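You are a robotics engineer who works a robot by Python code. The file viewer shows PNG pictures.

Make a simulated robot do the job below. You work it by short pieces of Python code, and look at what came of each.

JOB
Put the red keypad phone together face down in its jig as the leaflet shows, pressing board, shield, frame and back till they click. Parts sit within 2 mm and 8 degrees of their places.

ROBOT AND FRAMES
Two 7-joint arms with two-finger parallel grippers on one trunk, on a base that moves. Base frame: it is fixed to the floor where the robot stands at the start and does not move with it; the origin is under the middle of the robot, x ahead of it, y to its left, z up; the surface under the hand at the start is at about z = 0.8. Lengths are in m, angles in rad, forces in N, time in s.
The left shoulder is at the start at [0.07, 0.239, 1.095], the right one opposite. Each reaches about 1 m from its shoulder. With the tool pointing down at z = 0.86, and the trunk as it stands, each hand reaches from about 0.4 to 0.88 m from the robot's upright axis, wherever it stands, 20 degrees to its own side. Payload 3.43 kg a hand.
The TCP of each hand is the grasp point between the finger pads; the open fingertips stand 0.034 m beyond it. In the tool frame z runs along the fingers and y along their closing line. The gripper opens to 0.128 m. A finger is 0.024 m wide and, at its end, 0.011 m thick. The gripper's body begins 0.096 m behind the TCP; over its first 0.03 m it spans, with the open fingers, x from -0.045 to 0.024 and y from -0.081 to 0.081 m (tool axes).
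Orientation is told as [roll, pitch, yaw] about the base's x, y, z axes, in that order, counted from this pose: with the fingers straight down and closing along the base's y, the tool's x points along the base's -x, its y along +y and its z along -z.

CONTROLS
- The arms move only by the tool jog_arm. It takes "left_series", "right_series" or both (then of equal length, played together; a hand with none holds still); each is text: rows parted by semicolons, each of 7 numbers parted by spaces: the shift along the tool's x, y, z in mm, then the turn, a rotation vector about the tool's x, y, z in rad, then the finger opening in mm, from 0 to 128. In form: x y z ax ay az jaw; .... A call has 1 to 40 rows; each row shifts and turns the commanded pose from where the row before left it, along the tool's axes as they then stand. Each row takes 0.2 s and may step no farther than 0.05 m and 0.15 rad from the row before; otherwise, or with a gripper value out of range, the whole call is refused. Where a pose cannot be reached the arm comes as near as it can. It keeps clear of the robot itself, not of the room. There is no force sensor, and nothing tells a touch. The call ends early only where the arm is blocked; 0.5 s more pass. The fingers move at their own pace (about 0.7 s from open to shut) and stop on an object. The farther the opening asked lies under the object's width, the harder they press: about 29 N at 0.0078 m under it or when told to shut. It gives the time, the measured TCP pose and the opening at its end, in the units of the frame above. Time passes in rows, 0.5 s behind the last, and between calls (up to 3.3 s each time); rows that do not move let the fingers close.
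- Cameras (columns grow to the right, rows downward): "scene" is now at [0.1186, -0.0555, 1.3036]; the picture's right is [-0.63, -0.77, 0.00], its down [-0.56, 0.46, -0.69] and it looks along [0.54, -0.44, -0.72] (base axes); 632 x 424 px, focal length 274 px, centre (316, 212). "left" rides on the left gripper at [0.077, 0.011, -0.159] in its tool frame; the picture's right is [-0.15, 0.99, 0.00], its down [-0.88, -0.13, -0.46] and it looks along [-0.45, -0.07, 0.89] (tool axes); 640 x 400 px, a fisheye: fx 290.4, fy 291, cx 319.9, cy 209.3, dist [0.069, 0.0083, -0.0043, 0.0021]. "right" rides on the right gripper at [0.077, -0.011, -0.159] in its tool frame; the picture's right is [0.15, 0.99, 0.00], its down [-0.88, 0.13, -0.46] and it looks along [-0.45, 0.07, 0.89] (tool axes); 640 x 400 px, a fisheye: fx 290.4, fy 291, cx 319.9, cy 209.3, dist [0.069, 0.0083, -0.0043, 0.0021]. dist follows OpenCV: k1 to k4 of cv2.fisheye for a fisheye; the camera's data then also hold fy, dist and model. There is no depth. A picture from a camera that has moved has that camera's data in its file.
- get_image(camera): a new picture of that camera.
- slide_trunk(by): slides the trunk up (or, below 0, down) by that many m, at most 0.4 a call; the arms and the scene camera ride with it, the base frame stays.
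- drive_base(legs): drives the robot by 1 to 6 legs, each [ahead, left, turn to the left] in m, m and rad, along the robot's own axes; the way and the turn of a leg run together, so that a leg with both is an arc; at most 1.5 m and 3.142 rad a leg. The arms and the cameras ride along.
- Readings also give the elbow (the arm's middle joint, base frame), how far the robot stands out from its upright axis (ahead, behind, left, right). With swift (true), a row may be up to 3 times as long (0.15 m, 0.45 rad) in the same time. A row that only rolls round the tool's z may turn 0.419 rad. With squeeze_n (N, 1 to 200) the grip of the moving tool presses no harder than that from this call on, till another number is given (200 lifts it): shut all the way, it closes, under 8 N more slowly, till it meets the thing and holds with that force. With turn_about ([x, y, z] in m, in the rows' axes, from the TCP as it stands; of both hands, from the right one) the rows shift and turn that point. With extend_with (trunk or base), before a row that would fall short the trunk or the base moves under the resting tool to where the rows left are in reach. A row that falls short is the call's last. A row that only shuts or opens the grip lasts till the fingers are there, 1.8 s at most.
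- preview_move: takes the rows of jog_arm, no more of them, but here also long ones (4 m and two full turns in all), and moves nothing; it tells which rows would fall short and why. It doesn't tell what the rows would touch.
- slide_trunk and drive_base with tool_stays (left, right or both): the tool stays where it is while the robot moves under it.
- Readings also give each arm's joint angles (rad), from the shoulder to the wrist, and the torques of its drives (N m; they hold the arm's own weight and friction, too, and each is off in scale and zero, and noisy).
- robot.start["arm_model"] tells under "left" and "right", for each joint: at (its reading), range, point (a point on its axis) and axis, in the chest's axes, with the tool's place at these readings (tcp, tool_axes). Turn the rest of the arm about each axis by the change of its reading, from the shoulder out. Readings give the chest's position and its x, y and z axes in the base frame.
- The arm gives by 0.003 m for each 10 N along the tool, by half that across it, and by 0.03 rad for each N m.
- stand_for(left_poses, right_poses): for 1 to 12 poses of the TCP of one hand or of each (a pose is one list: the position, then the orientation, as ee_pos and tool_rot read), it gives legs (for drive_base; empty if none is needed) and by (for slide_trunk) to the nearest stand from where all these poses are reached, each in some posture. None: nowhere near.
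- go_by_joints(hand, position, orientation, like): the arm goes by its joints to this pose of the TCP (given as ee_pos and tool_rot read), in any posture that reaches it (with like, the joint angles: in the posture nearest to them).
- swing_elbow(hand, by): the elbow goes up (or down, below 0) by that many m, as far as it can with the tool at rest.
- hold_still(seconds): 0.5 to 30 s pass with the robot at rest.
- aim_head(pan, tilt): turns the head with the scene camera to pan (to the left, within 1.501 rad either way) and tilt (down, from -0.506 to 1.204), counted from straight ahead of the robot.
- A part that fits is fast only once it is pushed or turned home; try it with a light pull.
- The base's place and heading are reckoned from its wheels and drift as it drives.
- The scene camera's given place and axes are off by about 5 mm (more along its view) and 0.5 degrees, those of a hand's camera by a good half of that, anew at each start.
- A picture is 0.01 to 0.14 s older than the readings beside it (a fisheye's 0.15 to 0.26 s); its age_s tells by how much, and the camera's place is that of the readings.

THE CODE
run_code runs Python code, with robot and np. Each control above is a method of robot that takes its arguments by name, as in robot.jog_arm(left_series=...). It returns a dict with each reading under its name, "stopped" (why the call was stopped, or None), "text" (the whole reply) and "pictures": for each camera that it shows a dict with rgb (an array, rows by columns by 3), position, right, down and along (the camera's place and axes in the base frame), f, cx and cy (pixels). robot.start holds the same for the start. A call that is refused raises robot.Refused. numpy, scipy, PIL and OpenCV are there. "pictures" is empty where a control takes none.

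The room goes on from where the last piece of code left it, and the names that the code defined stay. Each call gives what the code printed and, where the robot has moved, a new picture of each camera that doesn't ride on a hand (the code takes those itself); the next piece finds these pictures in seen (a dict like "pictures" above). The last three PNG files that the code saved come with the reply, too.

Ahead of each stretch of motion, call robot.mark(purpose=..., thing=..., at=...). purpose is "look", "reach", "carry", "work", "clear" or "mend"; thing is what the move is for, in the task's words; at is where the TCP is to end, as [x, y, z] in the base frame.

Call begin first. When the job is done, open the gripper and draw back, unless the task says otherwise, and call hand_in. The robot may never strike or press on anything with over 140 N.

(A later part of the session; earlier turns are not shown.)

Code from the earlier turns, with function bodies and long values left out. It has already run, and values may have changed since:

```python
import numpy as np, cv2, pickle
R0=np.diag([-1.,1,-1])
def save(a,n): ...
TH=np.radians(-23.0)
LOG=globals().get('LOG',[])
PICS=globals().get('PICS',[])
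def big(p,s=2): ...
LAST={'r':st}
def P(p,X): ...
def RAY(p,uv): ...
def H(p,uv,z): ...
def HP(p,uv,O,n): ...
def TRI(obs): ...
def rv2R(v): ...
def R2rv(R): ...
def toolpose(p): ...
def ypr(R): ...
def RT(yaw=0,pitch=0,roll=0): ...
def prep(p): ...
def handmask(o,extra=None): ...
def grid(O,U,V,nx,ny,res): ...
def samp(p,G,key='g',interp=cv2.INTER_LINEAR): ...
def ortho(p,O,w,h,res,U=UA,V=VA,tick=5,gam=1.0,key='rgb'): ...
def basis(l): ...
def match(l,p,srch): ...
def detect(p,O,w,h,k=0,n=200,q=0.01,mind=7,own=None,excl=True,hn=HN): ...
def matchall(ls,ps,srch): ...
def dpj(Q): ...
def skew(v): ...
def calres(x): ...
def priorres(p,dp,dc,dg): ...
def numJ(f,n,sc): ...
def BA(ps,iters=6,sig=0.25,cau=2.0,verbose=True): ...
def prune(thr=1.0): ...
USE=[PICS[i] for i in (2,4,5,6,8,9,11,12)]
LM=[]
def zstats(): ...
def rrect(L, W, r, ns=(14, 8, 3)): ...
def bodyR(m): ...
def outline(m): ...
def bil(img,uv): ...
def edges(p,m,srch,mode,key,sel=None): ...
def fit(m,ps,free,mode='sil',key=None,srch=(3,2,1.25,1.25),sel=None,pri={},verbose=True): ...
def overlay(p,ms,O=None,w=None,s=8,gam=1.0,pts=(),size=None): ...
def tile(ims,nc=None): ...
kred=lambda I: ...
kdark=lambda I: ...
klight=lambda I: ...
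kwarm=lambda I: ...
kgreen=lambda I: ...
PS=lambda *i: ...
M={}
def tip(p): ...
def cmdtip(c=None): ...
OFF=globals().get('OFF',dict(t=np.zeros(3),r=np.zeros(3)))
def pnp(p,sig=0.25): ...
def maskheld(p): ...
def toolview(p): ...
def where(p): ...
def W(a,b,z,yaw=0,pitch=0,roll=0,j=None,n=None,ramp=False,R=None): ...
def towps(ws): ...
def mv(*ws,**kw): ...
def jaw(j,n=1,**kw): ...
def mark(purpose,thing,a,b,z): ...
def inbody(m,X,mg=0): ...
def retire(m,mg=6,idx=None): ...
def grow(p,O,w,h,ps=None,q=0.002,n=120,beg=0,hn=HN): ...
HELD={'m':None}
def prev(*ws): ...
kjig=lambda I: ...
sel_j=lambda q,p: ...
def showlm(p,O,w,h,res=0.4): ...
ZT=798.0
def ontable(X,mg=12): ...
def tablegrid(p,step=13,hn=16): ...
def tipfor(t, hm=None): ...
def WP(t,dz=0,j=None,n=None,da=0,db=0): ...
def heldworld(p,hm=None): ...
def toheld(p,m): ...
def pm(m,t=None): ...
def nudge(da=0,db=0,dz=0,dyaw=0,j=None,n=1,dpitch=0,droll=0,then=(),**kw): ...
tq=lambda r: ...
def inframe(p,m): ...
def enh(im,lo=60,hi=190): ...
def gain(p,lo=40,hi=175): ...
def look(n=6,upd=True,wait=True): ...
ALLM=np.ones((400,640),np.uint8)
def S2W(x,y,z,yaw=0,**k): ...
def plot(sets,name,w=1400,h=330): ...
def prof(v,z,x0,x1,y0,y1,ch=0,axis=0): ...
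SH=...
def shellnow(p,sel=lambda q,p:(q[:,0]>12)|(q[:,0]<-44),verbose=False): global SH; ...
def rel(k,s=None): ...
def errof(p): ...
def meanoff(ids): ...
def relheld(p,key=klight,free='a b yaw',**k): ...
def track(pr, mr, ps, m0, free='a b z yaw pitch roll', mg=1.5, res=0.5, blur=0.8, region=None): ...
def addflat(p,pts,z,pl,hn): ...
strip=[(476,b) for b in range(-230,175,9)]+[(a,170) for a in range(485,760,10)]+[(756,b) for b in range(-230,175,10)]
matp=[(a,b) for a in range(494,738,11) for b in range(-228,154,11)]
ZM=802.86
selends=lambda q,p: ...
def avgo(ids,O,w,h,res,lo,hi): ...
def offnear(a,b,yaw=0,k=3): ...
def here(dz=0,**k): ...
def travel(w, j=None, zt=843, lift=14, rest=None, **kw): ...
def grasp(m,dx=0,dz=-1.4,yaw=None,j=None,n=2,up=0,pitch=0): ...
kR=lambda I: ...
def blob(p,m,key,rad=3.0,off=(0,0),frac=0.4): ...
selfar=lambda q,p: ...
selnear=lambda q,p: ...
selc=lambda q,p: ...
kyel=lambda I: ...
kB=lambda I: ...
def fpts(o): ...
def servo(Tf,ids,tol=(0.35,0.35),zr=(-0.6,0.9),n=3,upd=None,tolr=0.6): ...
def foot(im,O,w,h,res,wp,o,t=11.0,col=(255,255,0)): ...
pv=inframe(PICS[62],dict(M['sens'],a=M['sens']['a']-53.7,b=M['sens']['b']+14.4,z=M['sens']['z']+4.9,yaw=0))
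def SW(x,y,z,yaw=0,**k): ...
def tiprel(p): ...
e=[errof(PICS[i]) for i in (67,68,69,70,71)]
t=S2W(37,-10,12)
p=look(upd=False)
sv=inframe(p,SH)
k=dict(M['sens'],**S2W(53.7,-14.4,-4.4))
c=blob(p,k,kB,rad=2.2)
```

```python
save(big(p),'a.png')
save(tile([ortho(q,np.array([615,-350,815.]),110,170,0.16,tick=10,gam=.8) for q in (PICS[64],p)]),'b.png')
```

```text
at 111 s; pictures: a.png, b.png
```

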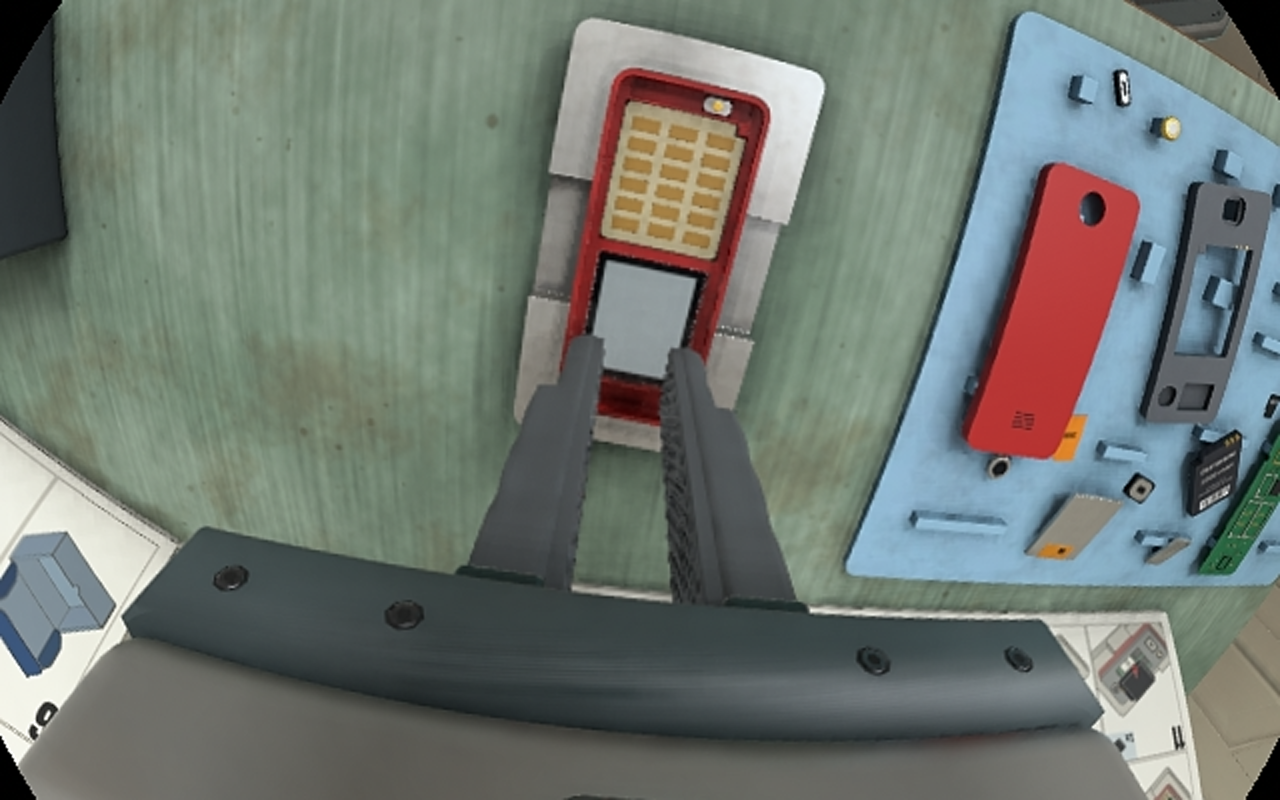

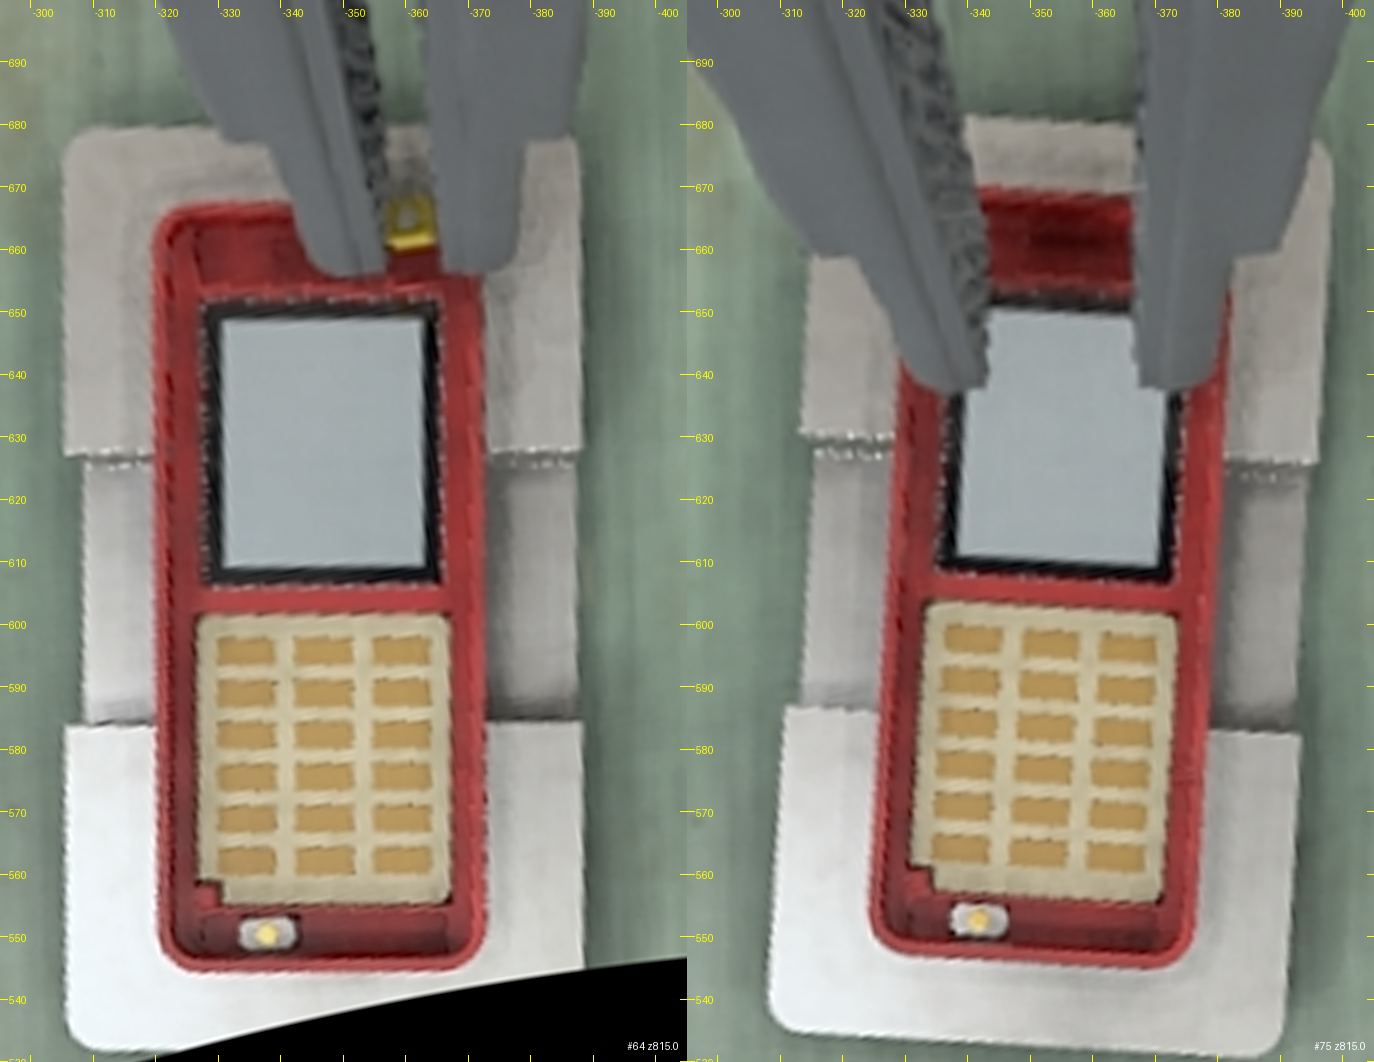

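```python
SH=fit(dict(SH,a=607.5,b=-353,yaw=-2.9),[p],'a b yaw',key=kred,srch=(5,3,2,1.25))
J=fit(dict(M['jig'],a=607,b=-353,yaw=-2.9),[p],'a b yaw',key=kjig,sel=sel_j,srch=(5,3,2,1.25))
m=M['ear']; g=grasp(m,dx=3,yaw=m['yaw']-90,dz=-3.0,up=11)
mark("reach","earpiece",*grasp(m,dx=3,yaw=m['yaw']-90,dz=-3.0)['t'])
OFF['t'],OFF['r']=errof(p)
mv(W(610,-305,838,-16,j=20,n=3))
p=look(upd=False); shellnow(p,lambda q,p:q[:,0]<200,True)
sv=inframe(p,SH); print(sv['C'])
save(tile([ortho(sv,np.array([53.7,-10,-4.4]),36,24,0.028,tick=2,gam=.75)]),'a.png')
save(big(p),'b.png')
```

```text
a=607.12(0.04) b=-353.54(0.03) yaw=-3.28(0.07) | n [94] med 0.07px
a=607.13(0.07) b=-353.10(0.08) yaw=-3.31(0.10) | n [28] med 0.13px
t=112.8 rows=3 err=[0.9 0.4 2.6] open=21.2 q=[-0.721, 1.251, 1.124, 1.515, 1.29, -1.916, 0.4]
n=292 med=0.12 #76 tip [ 611.37 -304.9   837.99] ypr [-15.9   -0.23  -0.08] sd [0.02 0.03 0.03] | vs cmd [ 1.5  -0.11  0.94] [-3.7  4.1  1.7] | vs reading [ 0.3  0.3 -1.2] open 21.2
a=607.21(0.06) b=-353.43(0.04) yaw=-3.17(0.08) | n [77] med 0.12px
[-75.53347976  57.89141428 204.41736212]
at 113 s; pictures: scene, a.png, b.png
```

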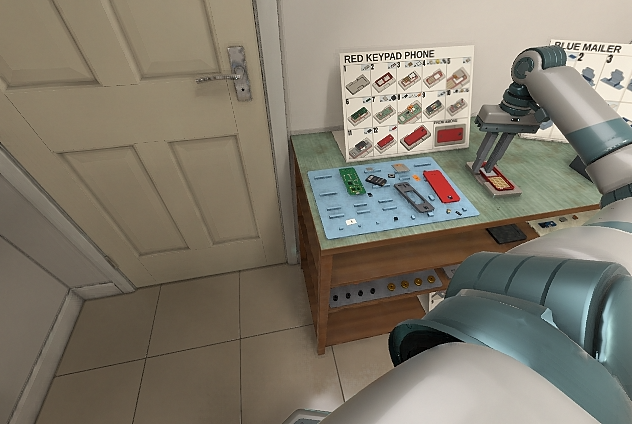

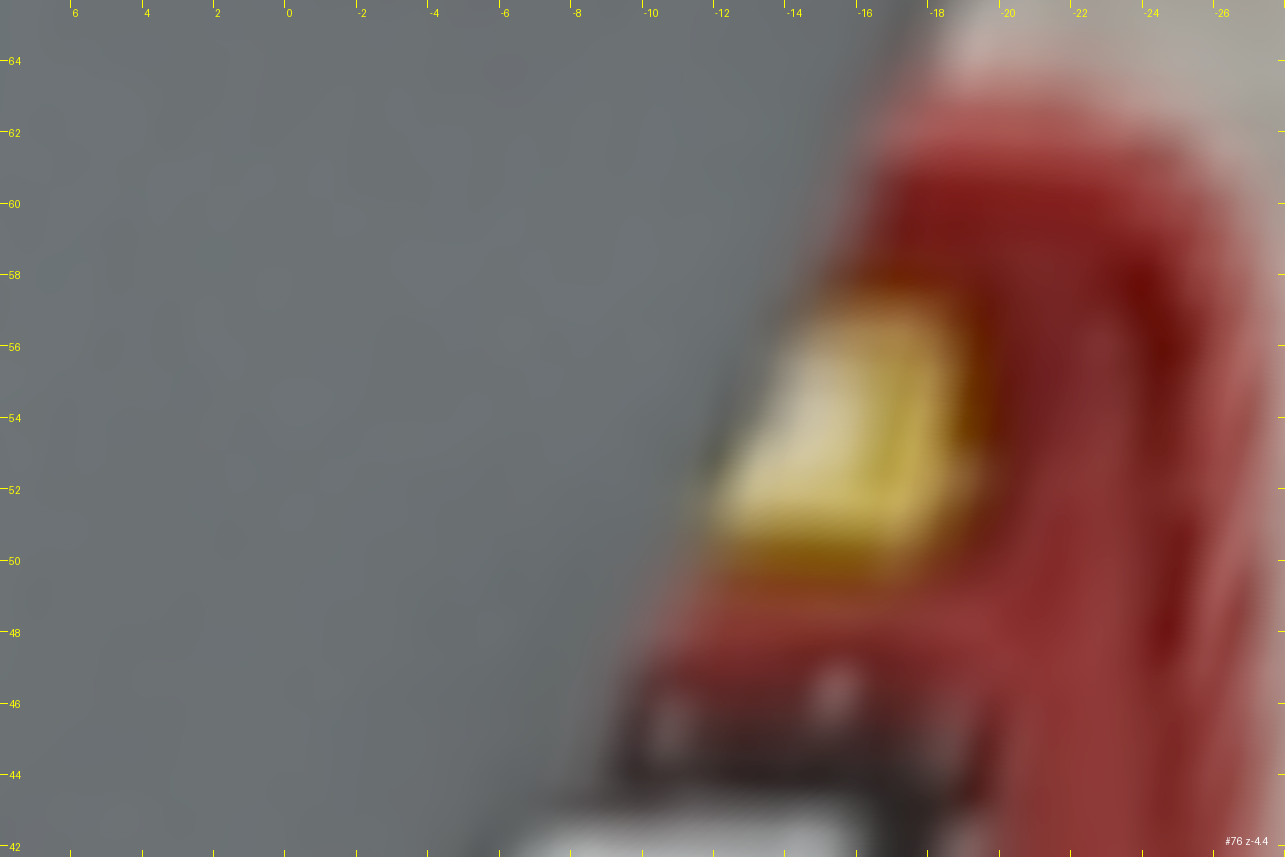

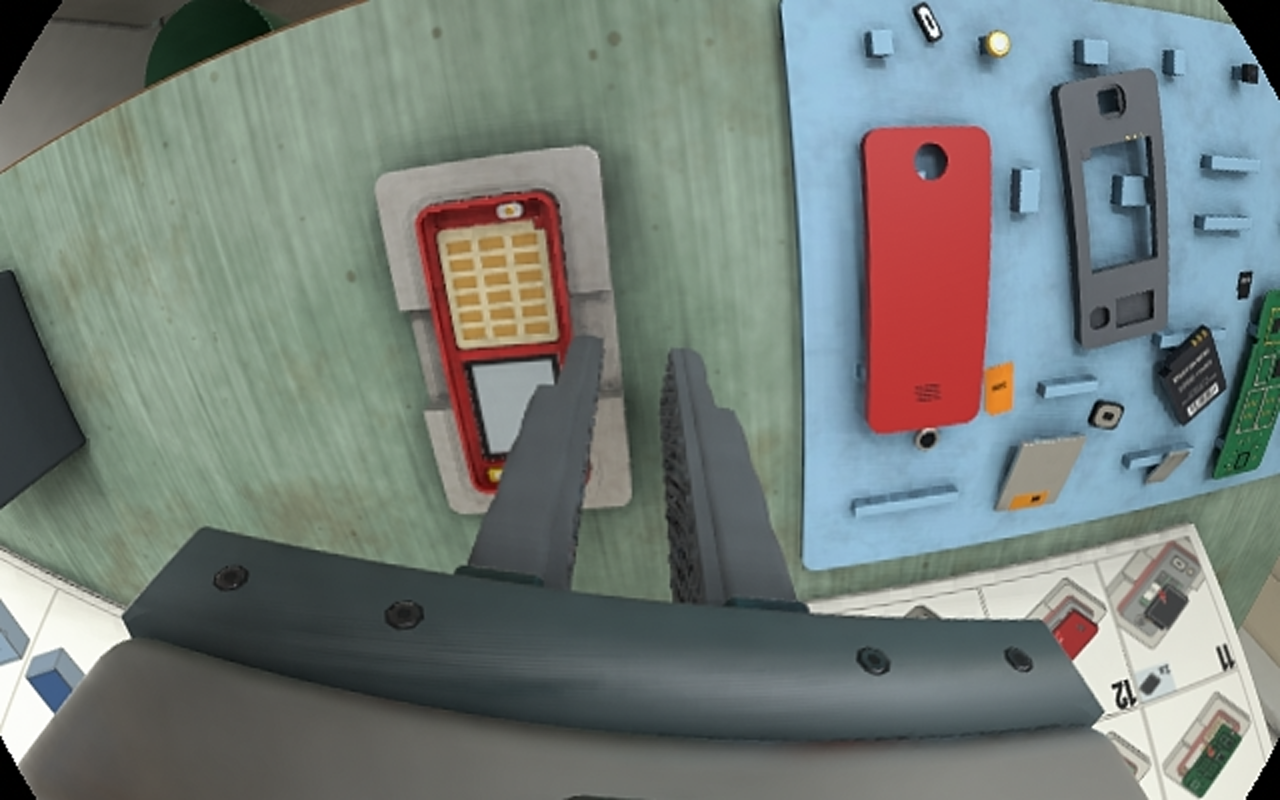

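```python
OFF['t'],OFF['r']=errof(p)
g=grasp(m,dx=3,yaw=m['yaw']-90,dz=-3.0,up=13)
mv(W(508,-192,836,m['yaw']-87,j=20,n=7),g)
p=look(upd=False)
fit(m,[p],'a b yaw',key=lambda I:-I[...,2])
save(big(p),'a.png')
```

```text
t=115.7 rows=9 err=[-0.6  0.6  4.2] open=21.0 q=[-0.838, 1.059, 1.194, 2.107, 1.412, -1.979, 1.67]
n=134 med=0.25 #77 tip [ 497.82 -184.41  818.4 ] ypr [-64.34   0.15  -0.13] sd [0.05 0.05 0.16] | vs cmd [-1.22  0.27  3.01] [-2.3  7.3 -3.1] | vs reading [-0.2  0.4 -0.7] open 21.0
a=498.90(0.10) b=-182.29(0.07) yaw=27.95(1.19) | n [28] med 0.14px
at 116 s; pictures: scene, a.png
```

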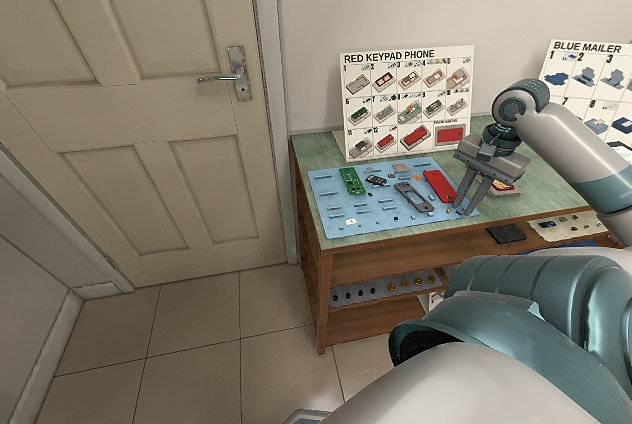

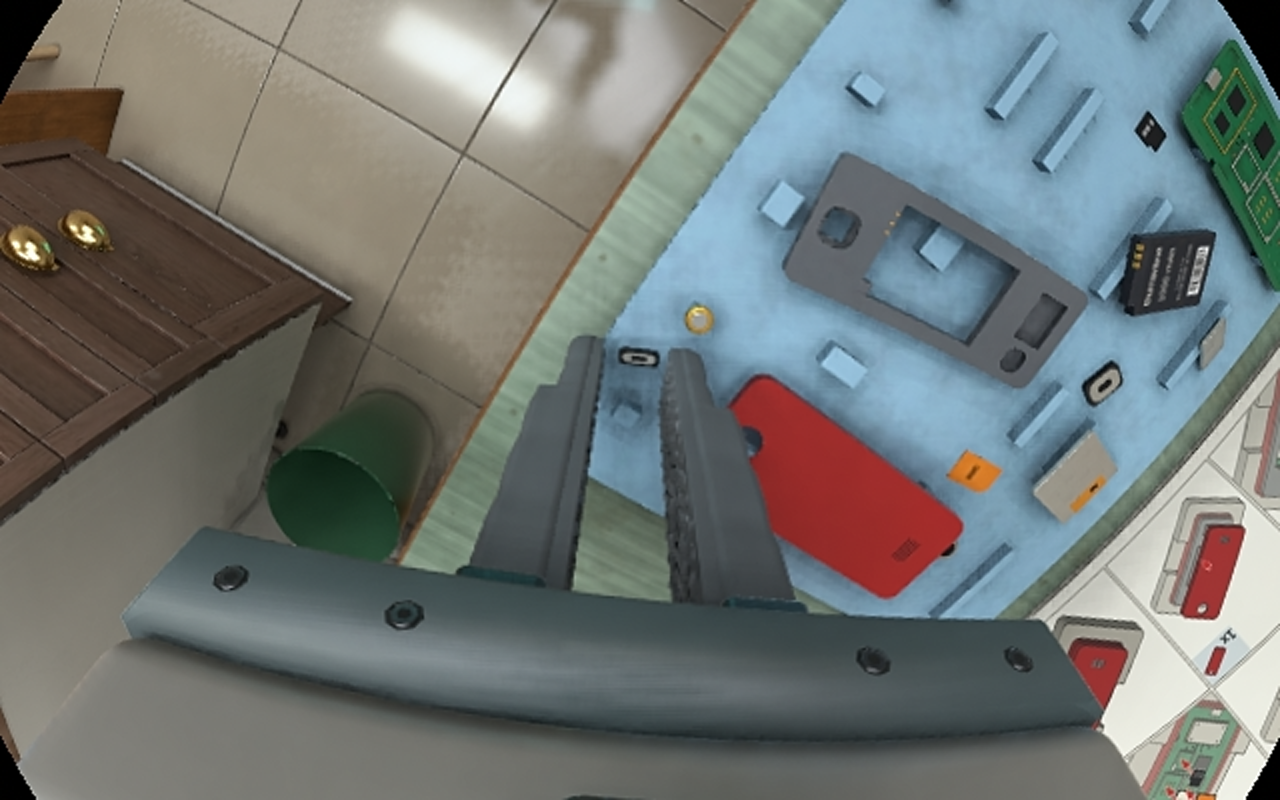

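```python
drop={30,46,49,55,56,57,59,62,63,65,66,67,68,69,70,72,73,74}
USE[:]=[q for q in USE if q['idx'] not in drop]
for q in USE:
    if q['idx']>=75:
        for l in LM:
            if l.get('pl')=='T' and q['idx'] in l['obs'] and inbody(J,l['X'],16): del l['obs'][q['idx']]
retire(J,16)
for i in (77,76,54):
    n=addflat(PICS[i],strip,ZT,'T',11); n2=addflat(PICS[i],matp,ZM,'M',14)
    for l in n2: l['beg']=29 if l['X'][1]>20 else 0
    print(i,len(n),matchall(n,USE,1.6),len(n2),matchall(n2,USE,1.6))
grow(p,[590,-130,808],220,230,n=100,q=0.003)
BA(USE,4); prune(0.8); BA(USE,3)
m=M['ear']=fit(M['ear'],PS(8,15,16,24,26,54,58,76,77),'a b z L W r yaw',key=lambda I:-I[...,2])
fit(m,[p],'a b yaw',key=lambda I:-I[...,2])
e,er=where(p); OFF['t']=e*[1,1,.9]; OFF['r']=er
mv(grasp(m,dx=3,yaw=m['yaw']-90,dz=803.9-m['z'],j=18.5,n=3))
p=look(upd=False); hm0=toheld(p,m); pm(hm0); fit(hm0,[toolview(p)],'a b yaw',key=lambda I:-I[...,2]);
```

```text
77 4 49 29 27
76 0 0 34 117
54 1 8 7 1
BA pics 35 pts 1136 obs 8785 med 0.097 >1px 0.02 | t [  76.32   -8.34 -151.29] sd [0.32 0.19 0.7 ] rot [ 3.6 -1.1 -0. ] gap 1.41 g [ 1.   3.4 -0.1] [-0.2 -0.5  2.9] h [-0.86 -0.24  0.97]
BA pics 35 pts 1119 obs 8574 med 0.093 >1px 0.00 | t [  76.34   -8.35 -151.27] sd [0.32 0.19 0.7 ] rot [ 3.5 -1.1 -0. ] gap 1.40 g [ 1.   3.4 -0.1] [-0.2 -0.4  3. ] h [-0.85 -0.3   1.09]
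a=499.03(0.03) b=-182.27(0.03) z=806.31(0.04) L=14.69(0.09) W=5.80(0.06) r=2.41(0.15) yaw=26.37(0.48) | n [28, 23, 28, 28, 28, 28, 28, 26, 27] med 0.09px
a=498.79(0.10) b=-182.36(0.07) yaw=27.93(1.18) | n [28] med 0.14px
#77 tip [ 497.76 -184.54  818.21] ypr [-64.33   0.1   -0.15] sd [0.05 0.05 0.16] | vs cmd [-1.28  0.14  2.81] [-3.2  7.3 -2.9] | vs reading [-0.2  0.2 -0.8] open 21.0
t=117.5 rows=3 err=[0.8 0.9 3.5] open=18.4 q=[-0.838, 1.052, 1.154, 2.096, 1.386, -1.944, 1.642]
n=162 med=0.28 #78 tip [ 501.14 -184.84  804.03] ypr [-6.338e+01  5.000e-02 -1.400e-01] sd [0.05 0.04 0.14] | vs cmd [-0.5   0.26  2.66] [-3.4  9.9  1.5] | vs reading [-0.3 -0.3 -0.7] open 18.4
a=-3.24 b=-0.74 z=2.27 yaw=89.75 pitch=-0.14 roll=-0.05 
a=-3.19(0.06) b=-0.96(0.09) yaw=90.97(1.21) | n [28] med 0.19px
at 118 s; pictures: scene
```

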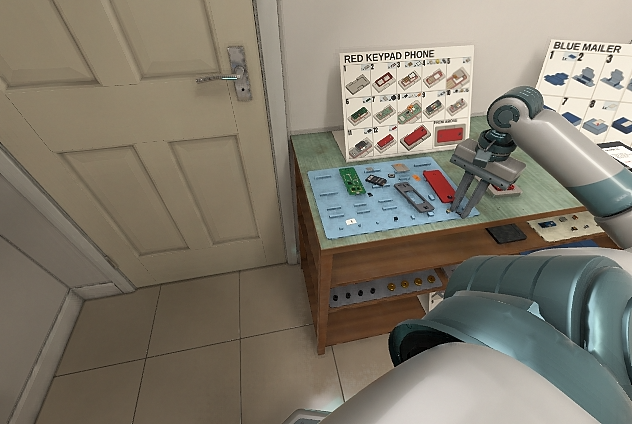

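```python
kdB=lambda I:-I[...,2]
r=jaw(0,squeeze_n=4)
retire(m); HELD['m']=dict(hm0,b=0.0)
p=look(upd=False); hm1=toheld(p,m); pm(hm1)
hm=fit(dict(hm1,b=0.1),[toolview(p)],'a yaw',key=kdB,sel=lambda q,p:np.abs(q[:,0])<5.2)
save(tile([overlay(toolview(PICS[78]),[],O=[-3,0,1],w=14,size=700,gam=.7),overlay(toolview(p),hm,O=[-3,0,1],w=14,size=700,gam=.7)]),'a.png')
```

```text
t=118.8 open=13.8 stopped=None
n=158 med=0.27 #79 tip [ 501.23 -184.64  803.96] ypr [-6.334e+01  6.000e-02 -1.100e-01] sd [0.05 0.04 0.15] | vs cmd [-0.42  0.45  2.6 ] [-3.1  9.5  2.1] | vs reading [-0.2 -0.3 -0.8] open 13.8
a=-3.11 b=-0.90 z=2.34 yaw=89.71 pitch=-0.11 roll=-0.06 
a=-1.78(0.06) yaw=100.31(1.47) | n [16] med 0.07px
at 119 s; pictures: scene, a.png
```

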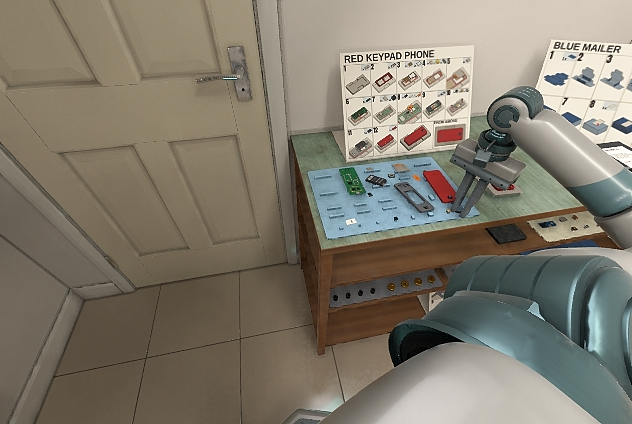

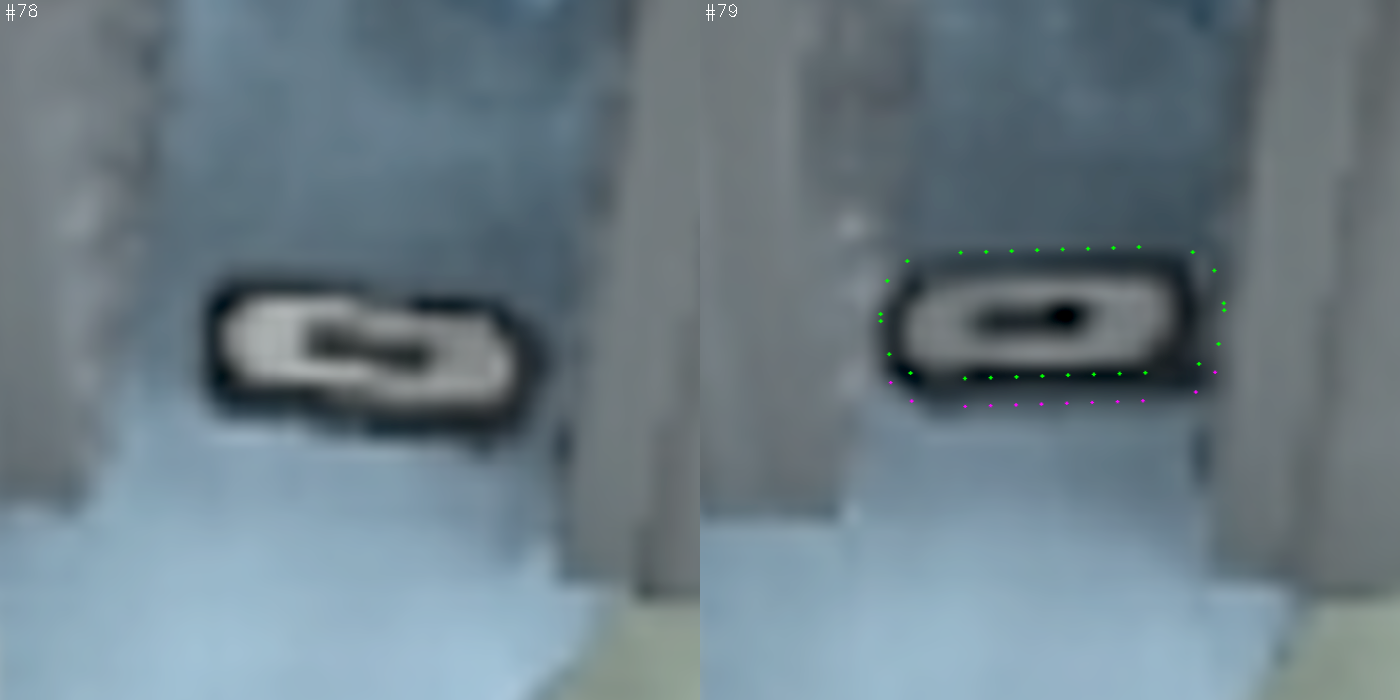

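```python
mark("mend","earpiece",501,-185,804)
jaw(17.5); HELD['m']=None
p=look(upd=False)
m=M['ear']=fit(M['ear'],[dict(p,mask=ALLM)],'a b yaw',key=kdB); hm0=toheld(p,m); pm(hm0)
save(tile([overlay(toolview(p),hm0,O=[-3,0,1],w=14,size=700,gam=.7)]),'a.png')
```

```text
t=119.9 open=17.9 stopped=None
n=163 med=0.27 #80 tip [ 501.45 -184.48  804.16] ypr [-63.33  -0.17   0.19] sd [0.05 0.04 0.15] | vs cmd [-0.19  0.62  2.79] [-4.3  3.   2.2] | vs reading [-0.8 -0.2 -1.1] open 17.9
a=498.92(0.09) b=-182.39(0.07) yaw=27.60(1.07) | n [28] med 0.15px
a=-2.99 b=-1.32 z=2.16 yaw=90.94 pitch=0.19 roll=0.17
at 120 s; pictures: scene, a.png
```

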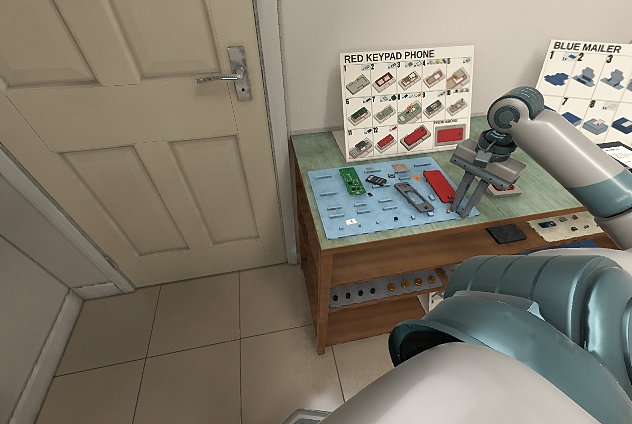

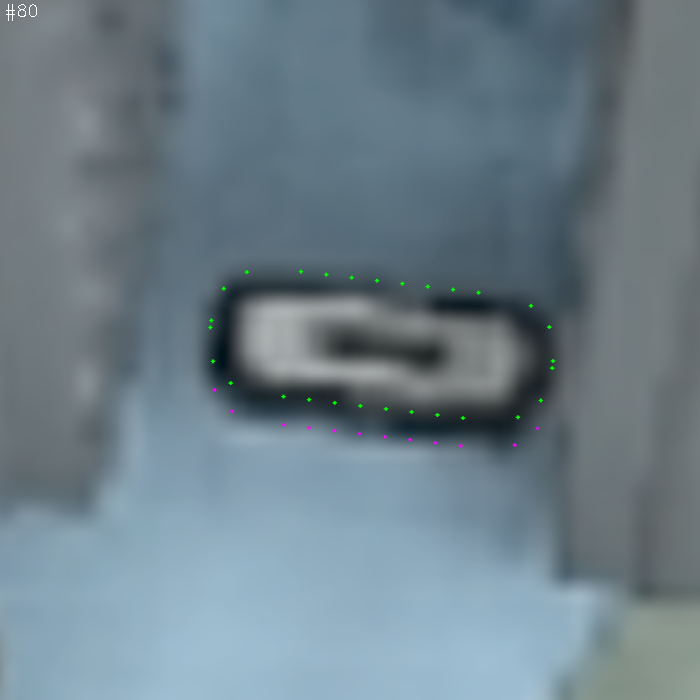

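```python
lib12=r'''
def centre(m,dzt,key,tol=0.25,zr=(-0.6,0.4),n=3,dx=None,y0=0.1,refit=True):
    # bring the fingers' middle plane onto the part m, its top dzt above the tips
    for k in range(n+1):
        p=PICS[-1]; h=toheld(p,m)
        if refit: h=fit(h,[toolview(p)],'a b',key=key,verbose=False)
        ex=0 if dx is None else h['a']+dx; ey=h['b']-y0; ez=dzt-h['z']; print(f"   part in hand a={h['a']:.2f} b={h['b']:.2f} z={h['z']:.2f}")
        if abs(ey)<tol and zr[0]<ez<zr[1] and abs(ex)<1.5: return h
        if k==n: return None
        d=tip(p)[1]@R0@np.array([ex*0.7,ey*0.7,-ez*0.7]); d*=max(1,0.5/np.linalg.norm(d))
        nudge(*d); look(upd=False)
'''
open('lib12.py','w').write(lib12); exec(lib12)
h=centre(m,2.6,kdB)
```

```text
part in hand a=-2.99 b=-1.32 z=2.16
t=120.9 rows=1 err=[1.7 1.7 3.9] open=17.4 q=[-0.836, 1.049, 1.157, 2.101, 1.381, -1.941, 1.641]
n=159 med=0.29 #81 tip [ 501.31 -184.57  804.18] ypr [-63.33  -0.15   0.31] sd [0.05 0.04 0.14] | vs cmd [0.55 0.97 3.12] [-3.2  1.3  2.3] | vs reading [-0.1 -0.9 -0.7] open 17.5
   part in hand a=-3.03 b=-1.20 z=2.14
t=122.0 rows=1 err=[-1.3  0.8  4. ] open=17.8 q=[-0.838, 1.044, 1.161, 2.107, 1.381, -1.944, 1.639]
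n=170 med=0.29 #82 tip [ 499.25 -185.36  804.04] ypr [-63.34  -0.16   0.22] sd [0.05 0.04 0.14] | vs cmd [-0.69  0.6   3.31] [-4.   2.5  2. ] | vs reading [-0.1  0.1 -0.4] open 17.9
   part in hand a=-2.72 b=1.33 z=2.27
t=123.1 rows=1 err=[-1.8  0.5  4.2] open=18.1 q=[-0.838, 1.045, 1.159, 2.105, 1.381, -1.946, 1.641]
n=168 med=0.27 #83 tip [ 499.43 -185.28  803.93] ypr [-63.32  -0.07   0.09] sd [0.05 0.04 0.15] | vs cmd [-1.28  0.29  3.42] [-3.5  5.5  2.5] | vs reading [ 0.3 -0.6 -0.1] open 18.2
   part in hand a=-2.77 b=1.02 z=2.38
at 124 s; pictures: scene
```

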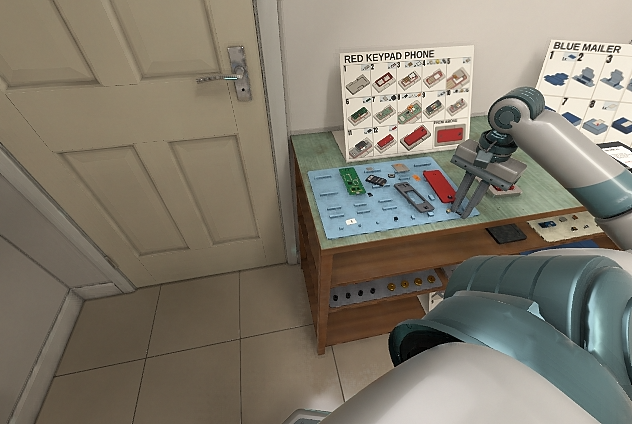

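```python
for i in (80,81,82,83): PICS[i]['contact']=1
print([np.round(cmdtip(PICS[i]['cmd']['right'])[0],2) for i in range(77,84)])
for l in LOG[-5:]: print(l[4]['right_joint torques'])
# aim from the free-air miss of the hover picture
OFF['t']=(errof(PICS[77])[0]+errof(PICS[78])[0])/2
g=grasp(m,dx=3,yaw=m['yaw']-90,dz=804.5-m['z']); g['R']=rv2R(OFF['r'])@cmdtip()[1]
print(g['t']-OFF['t']-cmdtip()[0])
mv(g); p=look(upd=False); h=centre(m,1.9,kdB,n=0)
```

```text
[array([ 499.04, -184.68,  815.4 ]), array([ 501.64, -185.1 ,  801.37]), array([ 501.64, -185.1 ,  801.37]), array([ 501.64, -185.1 ,  801.37]), array([ 500.75, -185.54,  801.06]), array([ 499.94, -185.95,  800.74]), array([ 500.71, -185.57,  800.51])]
[0.96, 16.7, 7.67, 3.38, 0.27, -0.26, -0.08]
[0.17, 16.47, 7.9, 3.86, 0.43, -0.05, -0.1]
[-0.57, 14.78, 7.66, 3.96, -0.02, -0.74, -0.16]
[-0.82, 15.68, 6.64, 3.84, 0.05, -0.41, -0.13]
[0.55, 17.32, 7.07, 3.34, -0.15, -0.02, -0.16]
[0.49382051 0.31497546 1.25547522]
t=124.5 rows=2 err=[0.4 0.5 3. ] open=18.1 q=[-0.836, 1.049, 1.155, 2.101, 1.381, -1.944, 1.641]
n=153 med=0.28 #84 tip [ 501.35 -184.94  804.05] ypr [-63.34  -0.17   0.2 ] sd [0.05 0.04 0.14] | vs cmd [0.15 0.31 2.29] [-4.3  2.8  2.1] | vs reading [-0.5  0.2 -0.8] open 17.9
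   part in hand a=-3.38 b=-1.03 z=2.27
at 125 s; pictures: scene
```

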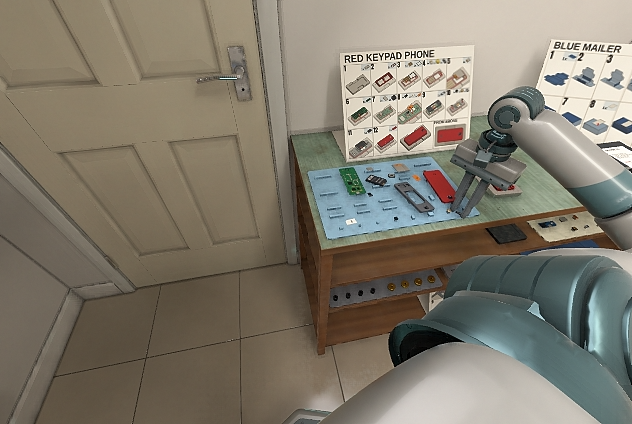

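```python
hd=0.085-TH
Rb=rv2R([0,0,hd])
cl=[[30,31,32,33,34,35,36,37,41,42,43,44,45,46,47],[52,53],[55,56,57],[59,60],[62,63],[65,66,67,68,69,70,71],[78,79,80,81,82,83,84]]
for c in cl:
    t0=tip(PICS[c[0]])[0]; c0=cmdtip(PICS[c[0]]['cmd']['right'])[0]
    for i in c:
        q=PICS[i]; t,R=tip(q); ct,cR=cmdtip(q['cmd']['right'])
        print(i,'act(robot axes)',((t-t0)@Rb).round(2),'cmd',((ct-c0)@Rb).round(2),'q',np.round(np.degrees(q['rd']['right_joint angles']),1),'ee',q['rd']['right_ee_pos'],q['rd']['right_tool_rot'],q['rd']['chest position'][2])
    print()
```

```text
30 act(robot axes) [0. 0. 0.] cmd [0. 0. 0.] q [ -44.2   66.6   69.3   85.9   70.7 -110.     0. ] ee [0.3969, -0.5443, 0.8532] [0.003, -0.003, -0.395] 1.0942
31 act(robot axes) [-0.83 -0.87  0.07] cmd [ 0.14 -0.7   0.  ] q [-4.42e+01  6.66e+01  6.93e+01  8.57e+01  7.06e+01 -1.10e+02 -1.00e-01] ee [0.3957, -0.5438, 0.8539] [0.002, -0.002, -0.396] 1.0942
32 act(robot axes) [ 0.57 -0.97  0.53] cmd [ 0.68 -0.75  0.3 ] q [ -44.1   66.8   69.2   85.6   70.7 -109.9    0. ] ee [0.3981, -0.545, 0.8545] [0.001, -0.004, -0.397] 1.0942
33 act(robot axes) [ 0.09 -0.59  1.22] cmd [ 0.14 -0.58  0.3 ] q [ -44.1   66.7   69.3   85.7   70.7 -110.1    0. ] ee [0.3982, -0.5445, 0.8548] [0.001, -0.004, -0.397] 1.0942
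34 act(robot axes) [-0.01 -0.58  1.11] cmd [ 0.14 -0.58  0.3 ] q [ -44.1   66.7   69.3   85.7   70.7 -110.1    0. ] ee [0.3981, -0.5445, 0.8548] [0.003, -0.002, -0.398] 1.0942
35 act(robot axes) [-0.53 -1.61  0.65] cmd [-0.2  -0.91  0.1 ] q [ -44.1   66.7   69.3   85.5   70.6 -110.    -0.2] ee [0.397, -0.5446, 0.855] [0.001, -0.003, -0.396] 1.0942
36 act(robot axes) [ 0.32 -0.46  1.03] cmd [ 0.06 -0.43  0.1 ] q [ -44.    66.7   69.3   85.7   70.7 -110.1    0. ] ee [0.3978, -0.5437, 0.8543] [0.001, -0.002, -0.397] 1.0942
37 act(robot axes) [-0.82 -1.02  1.1 ] cmd [-0.11 -0.84  0.29] q [ -44.1   66.6   69.4   85.7   70.6 -110.2   -0.2] ee [0.3962, -0.5448, 0.8544] [0.001, -0.002, -0.397] 1.0942
41 act(robot axes) [-0.85 -0.99  1.05] cmd [ 0.18 -0.79  0.16] q [ -44.1   66.6   69.4   85.7   70.6 -110.2   -0.2] ee [0.3962, -0.5448, 0.8544] [0.001, -0.002, -0.397] 1.0942
42 act(robot axes) [-0.03 -0.42  1.63] cmd [ 0.02 -0.81  0.24] q [ -44.    66.7   69.4   85.7   70.6 -110.2    0. ] ee [0.3972, -0.5446, 0.8562] [0.003, -0.003, -0.396] 1.0942
43 act(robot axes) [-0.64 -1.43  1.1 ] cmd [-0.15 -1.12 -0.06] q [ -44.    66.7   69.4   85.5   70.6 -110.1   -0.2] ee [0.3963, -0.5454, 0.8542] [0.003, -0.003, -0.396] 1.0942
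44 act(robot axes) [ 0.12 -0.86  1.61] cmd [ 0.02 -0.81 -0.06] q [-4.400e+01  6.680e+01  6.930e+01  8.560e+01  7.060e+01 -1.102e+02
 -1.000e-01] ee [0.3969, -0.5449, 0.8551] [0.002, -0.004, -0.396] 1.0942
45 act(robot axes) [-0.49 -0.48  1.23] cmd [-0.23 -0.85 -0.56] q [-4.400e+01  6.660e+01  6.940e+01  8.580e+01  7.060e+01 -1.102e+02
 -1.000e-01] ee [0.3971, -0.5436, 0.8544] [0.002, -0.004, -0.396] 1.0942
46 act(robot axes) [-0.1  -0.77  0.48] cmd [-0.15 -1.23 -0.56] q [-4.400e+01  6.660e+01  6.930e+01  8.570e+01  7.060e+01 -1.101e+02
 -1.000e-01] ee [0.3972, -0.5438, 0.8539] [0.002, -0.004, -0.396] 1.0942
47 act(robot axes) [-0.29 -1.15  0.19] cmd [-0.15 -1.23 -0.56] q [ -44.    66.7   69.2   85.5   70.6 -110.1   -0.2] ee [0.3969, -0.5447, 0.8536] [0.002, -0.003, -0.396] 1.0942

52 act(robot axes) [0. 0. 0.] cmd [0. 0. 0.] q [ -42.3   74.    62.    76.1   73.6 -104.2   -1.8] ee [0.4445, -0.5655, 0.8545] [-0.001, -0.006, -0.385] 1.0939
53 act(robot axes) [ 0.16 -0.29  0.49] cmd [0. 0. 0.] q [ -42.3   74.1   61.9   75.9   73.7 -104.2   -1.9] ee [0.4447, -0.5658, 0.855] [-0.001, -0.004, -0.385] 1.0939

55 act(robot axes) [0. 0. 0.] cmd [0. 0. 0.] q [-43.6  89.4  42.7 134.3  88.7 -89.5  71.5] ee [0.4831, -0.1711, 0.8474] [0.002, -0.003, -0.395] 1.0915
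56 act(robot axes) [ 0.24 -0.13 -2.09] cmd [ 0.21  0.4  -1.  ] q [-43.7  89.5  42.5 134.2  88.5 -89.2  71.5] ee [0.4833, -0.1721, 0.8448] [0.0, -0.003, -0.395] 1.0915
57 act(robot axes) [ 0.39 -0.17 -2.24] cmd [ 0.21  0.4  -1.  ] q [-43.7  89.5  42.4 134.1  88.5 -89.1  71.4] ee [0.4835, -0.1722, 0.8446] [0.002, -0.003, -0.395] 1.0915

59 act(robot axes) [0. 0. 0.] cmd [0. 0. 0.] q [ -47.9   64.2   72.9   90.8   72.3 -110.9    2.1] ee [0.3795, -0.5281, 0.8544] [0.004, -0.003, -0.393] 1.0926
60 act(robot axes) [-0.14 -0.37  0.86] cmd [0. 0. 0.] q [ -47.9   64.3   72.9   90.7   72.3 -111.     2. ] ee [0.3785, -0.5273, 0.8538] [0.004, -0.001, -0.393] 1.0926

62 act(robot axes) [0. 0. 0.] cmd [0. 0. 0.] q [-49.5  99.5  43.7 134.8  90.  -81.1  79.7] ee [0.5002, -0.1287, 0.8464] [0.001, 0.003, -0.401] 1.0917
63 act(robot axes) [ 0.24 -0.06 -0.17] cmd [0. 0. 0.] q [-49.5  99.6  43.6 134.7  90.  -81.1  79.7] ee [0.5004, -0.1288, 0.8462] [0.001, 0.003, -0.401] 1.0917

65 act(robot axes) [0. 0. 0.] cmd [0. 0. 0.] q [-39.2  80.2  53.4  65.2  77.3 -99.   -5.1] ee [0.4715, -0.5908, 0.8532] [0.003, -0.003, -0.397] 1.0936
66 act(robot axes) [0.15 1.07 0.41] cmd [-0.49  0.15  0.2 ] q [-39.1  80.1  53.6  65.5  77.2 -99.1  -4.9] ee [0.4711, -0.5903, 0.8531] [0.003, -0.003, -0.397] 1.0936
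67 act(robot axes) [-1.08  0.45 -0.24] cmd [-0.97 -0.21  0.31] q [-39.1  80.1  53.6  65.4  77.1 -99.1  -5.1] ee [0.4688, -0.591, 0.8532] [0.003, -0.003, -0.397] 1.0936
68 act(robot axes) [-0.55 -0.23  0.46] cmd [-0.78 -0.34  0.7 ] q [-39.1  80.2  53.6  65.2  77.1 -99.1  -5.2] ee [0.4715, -0.5914, 0.8542] [0.003, -0.003, -0.397] 1.0936
69 act(robot axes) [-0.53 -0.21  0.48] cmd [-1.    0.06  0.72] q [-39.1  80.2  53.6  65.2  77.1 -99.1  -5.1] ee [0.4715, -0.5914, 0.8542] [0.003, -0.003, -0.397] 1.0936
70 act(robot axes) [-1.06  0.07  0.84] cmd [-1.09  0.22  1.27] q [-39.1  80.1  53.7  65.4  77.  -99.3  -5.1] ee [0.4695, -0.592, 0.8556] [0.003, -0.003, -0.397] 1.0936
71 act(robot axes) [-1.93  0.17  1.36] cmd [-1.09  0.22  1.27] q [-39.   80.   53.8  65.4  76.9 -99.5  -5.1] ee [0.469, -0.5919, 0.8559] [0.001, -0.001, -0.399] 1.0936

78 act(robot axes) [0. 0. 0.] cmd [0. 0. 0.] q [ -48.    60.3   66.1  120.1   79.4 -111.4   94.1] ee [0.3903, -0.3659, 0.8389] [-0.002, 0.0, -1.506] 1.0921
79 act(robot axes) [ 0.17  0.13 -0.07] cmd [0. 0. 0.] q [ -48.    60.3   66.1  120.1   79.4 -111.4   94.1] ee [0.3904, -0.3658, 0.8389] [-0.001, 0.001, -1.507] 1.0921
80 act(robot axes) [0.45 0.17 0.13] cmd [0. 0. 0.] q [ -47.9   60.1   66.2  120.4   79.1 -111.2   94. ] ee [0.3905, -0.3656, 0.839] [0.005, -0.005, -1.506] 1.0921
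81 act(robot axes) [0.27 0.16 0.15] cmd [-0.99  0.02 -0.31] q [ -47.9   59.9   66.4  120.5   79.1 -111.2   93.9] ee [0.3902, -0.3656, 0.839] [0.008, -0.003, -1.506] 1.0921
82 act(robot axes) [-1.91  0.42  0.01] cmd [-1.91  0.04 -0.63] q [ -48.    59.8   66.5  120.6   79.1 -111.5   94. ] ee [0.3865, -0.3653, 0.8387] [0.005, -0.004, -1.507] 1.0921
83 act(robot axes) [-1.72  0.4  -0.11] cmd [-1.04  0.02 -0.86] q [ -48.    59.9   66.3  120.4   79.2 -111.5   93.9] ee [0.3868, -0.3653, 0.8386] [0.002, -0.002, -1.505] 1.0921
84 act(robot axes) [ 0.14 -0.19  0.02] cmd [-0.46  0.07  0.39] q [ -47.9   60.    66.3  120.4   79.1 -111.3   94. ] ee [0.3893, -0.3662, 0.8388] [0.004, -0.003, -1.506] 1.0921
at 125 s; pictures: none, as the robot has not moved
```

```python
PICS[84]['contact']=1
nudge(-0.5,-0.15,1.0)
p=look(upd=False); h=centre(m,1.9,kdB,n=0); print(LAST['r']['right_joint torques'])
```

```text
t=125.6 rows=1 err=[-0.5  1.5  3.6] open=18.0 q=[-0.836, 1.047, 1.159, 2.105, 1.381, -1.946, 1.641]
n=165 med=0.29 #85 tip [ 500.31 -184.94  804.7 ] ypr [-63.36  -0.26   0.22] sd [0.05 0.04 0.14] | vs cmd [-0.39  0.46  1.94] [-5.5  1.8  1.7] | vs reading [ 0.2 -0.4 -1.4] open 18.0
   part in hand a=-2.94 b=0.07 z=1.62
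[0.56, 16.99, 8.09, 3.72, 0.16, -0.33, -0.12]
at 126 s; pictures: scene
```

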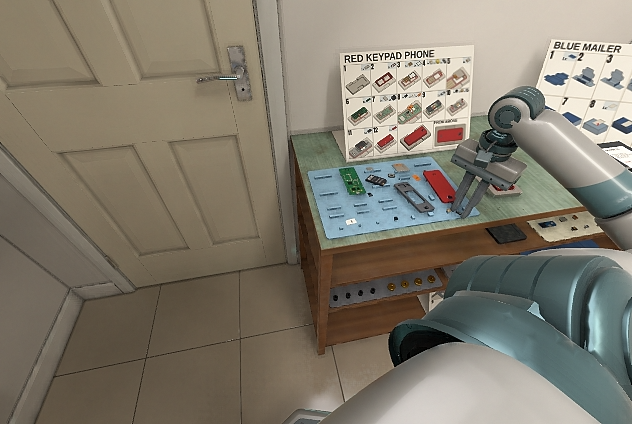

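```python
print(m); print(M['ear']); print(M['sens'])
p=PICS[-1]; print(p['idx']); where(p)
h=toheld(p,m)
save(tile([big(p,1),overlay(p,[m],w=22,size=600)]),'a.png')
```

```text
{'a': np.float64(498.921651899037), 'b': np.float64(-182.39394407289282), 'z': np.float64(806.3088037147375), 'h': 3.3, 'L': np.float64(14.68877881774441), 'W': np.float64(5.800230984229892), 'r': np.float64(2.413664362923371), 'yaw': np.float64(27.60426013240556), 'ns': (8, 2, 2), 'al': 0.5}
{'a': np.float64(498.921651899037), 'b': np.float64(-182.39394407289282), 'z': np.float64(806.3088037147375), 'h': 3.3, 'L': np.float64(14.68877881774441), 'W': np.float64(5.800230984229892), 'r': np.float64(2.413664362923371), 'yaw': np.float64(27.60426013240556), 'ns': (8, 2, 2), 'al': 0.5}
{'a': np.float64(505.782017889041), 'b': np.float64(77.12541280389526), 'z': 813.15, 'h': 3.2, 'L': np.float64(6.157315382486551), 'W': np.float64(7.728252327466131), 'r': np.float64(2.2656917184966954), 'yaw': 0.3, 'ns': (4, 6, 2), 'al': 0.5}
85
#85 tip [ 500.31 -184.94  804.7 ] ypr [-63.36  -0.26   0.22] sd [0.05 0.04 0.14] | vs cmd [-0.39  0.46  1.94] [-5.5  1.8  1.7] | vs reading [ 0.2 -0.4 -1.4] open 18.0
at 126 s; pictures: a.png
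```

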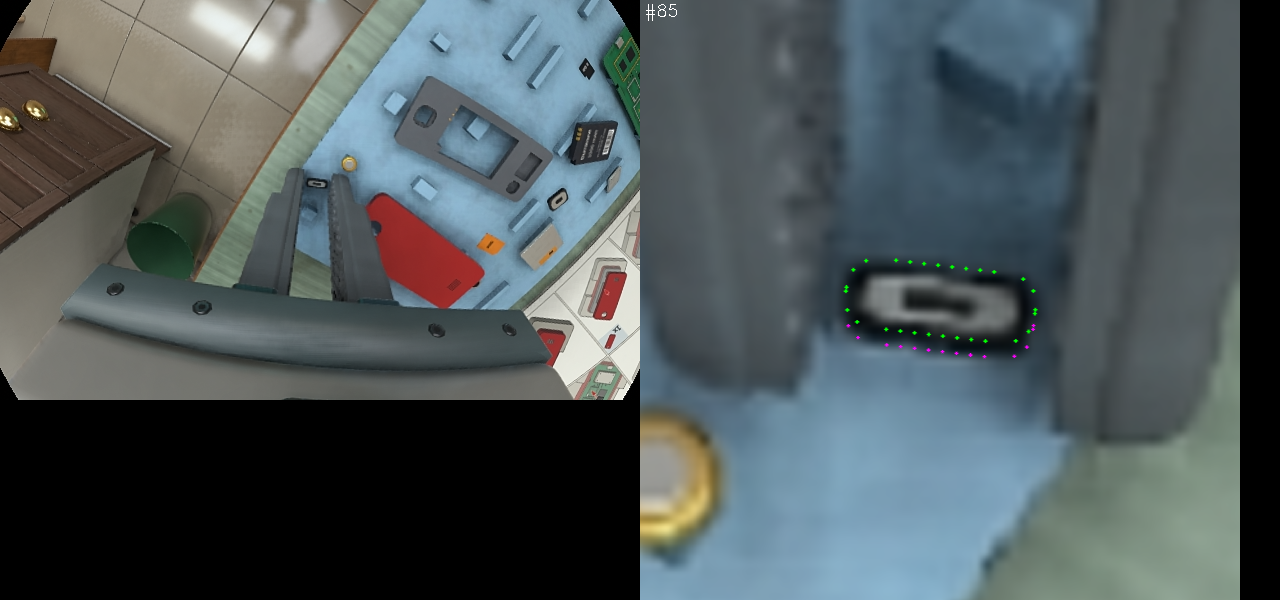

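```python
mark('reach','earpiece',500.3,-184.9,804.7)
r=jaw(0,squeeze_n=4)
p=look(upd=False)
h=toheld(p,m); h2=fit(h,[toolview(p)],'a b yaw',key=kdark); pm(h)
save(tile([overlay(PICS[-2],[m],w=14,size=600),overlay(p,[m],w=14,size=600)]),'a.png')
```

```text
t=126.6 open=14.8 stopped=None
n=167 med=0.27 #86 tip [ 500.51 -185.03  804.46] ypr [-63.36  -0.2    0.16] sd [0.05 0.04 0.15] | vs cmd [-0.2   0.37  1.69] [-5.1  3.2  1.7] | vs reading [ 0.1 -0.4 -1.4] open 14.8
a=-2.83(0.06) b=0.30(0.09) yaw=91.37(1.26) | n [27] med 0.15px
a=-3.06 b=-0.23 z=1.86 yaw=90.97 pitch=0.16 roll=0.21
at 127 s; pictures: scene, a.png
```

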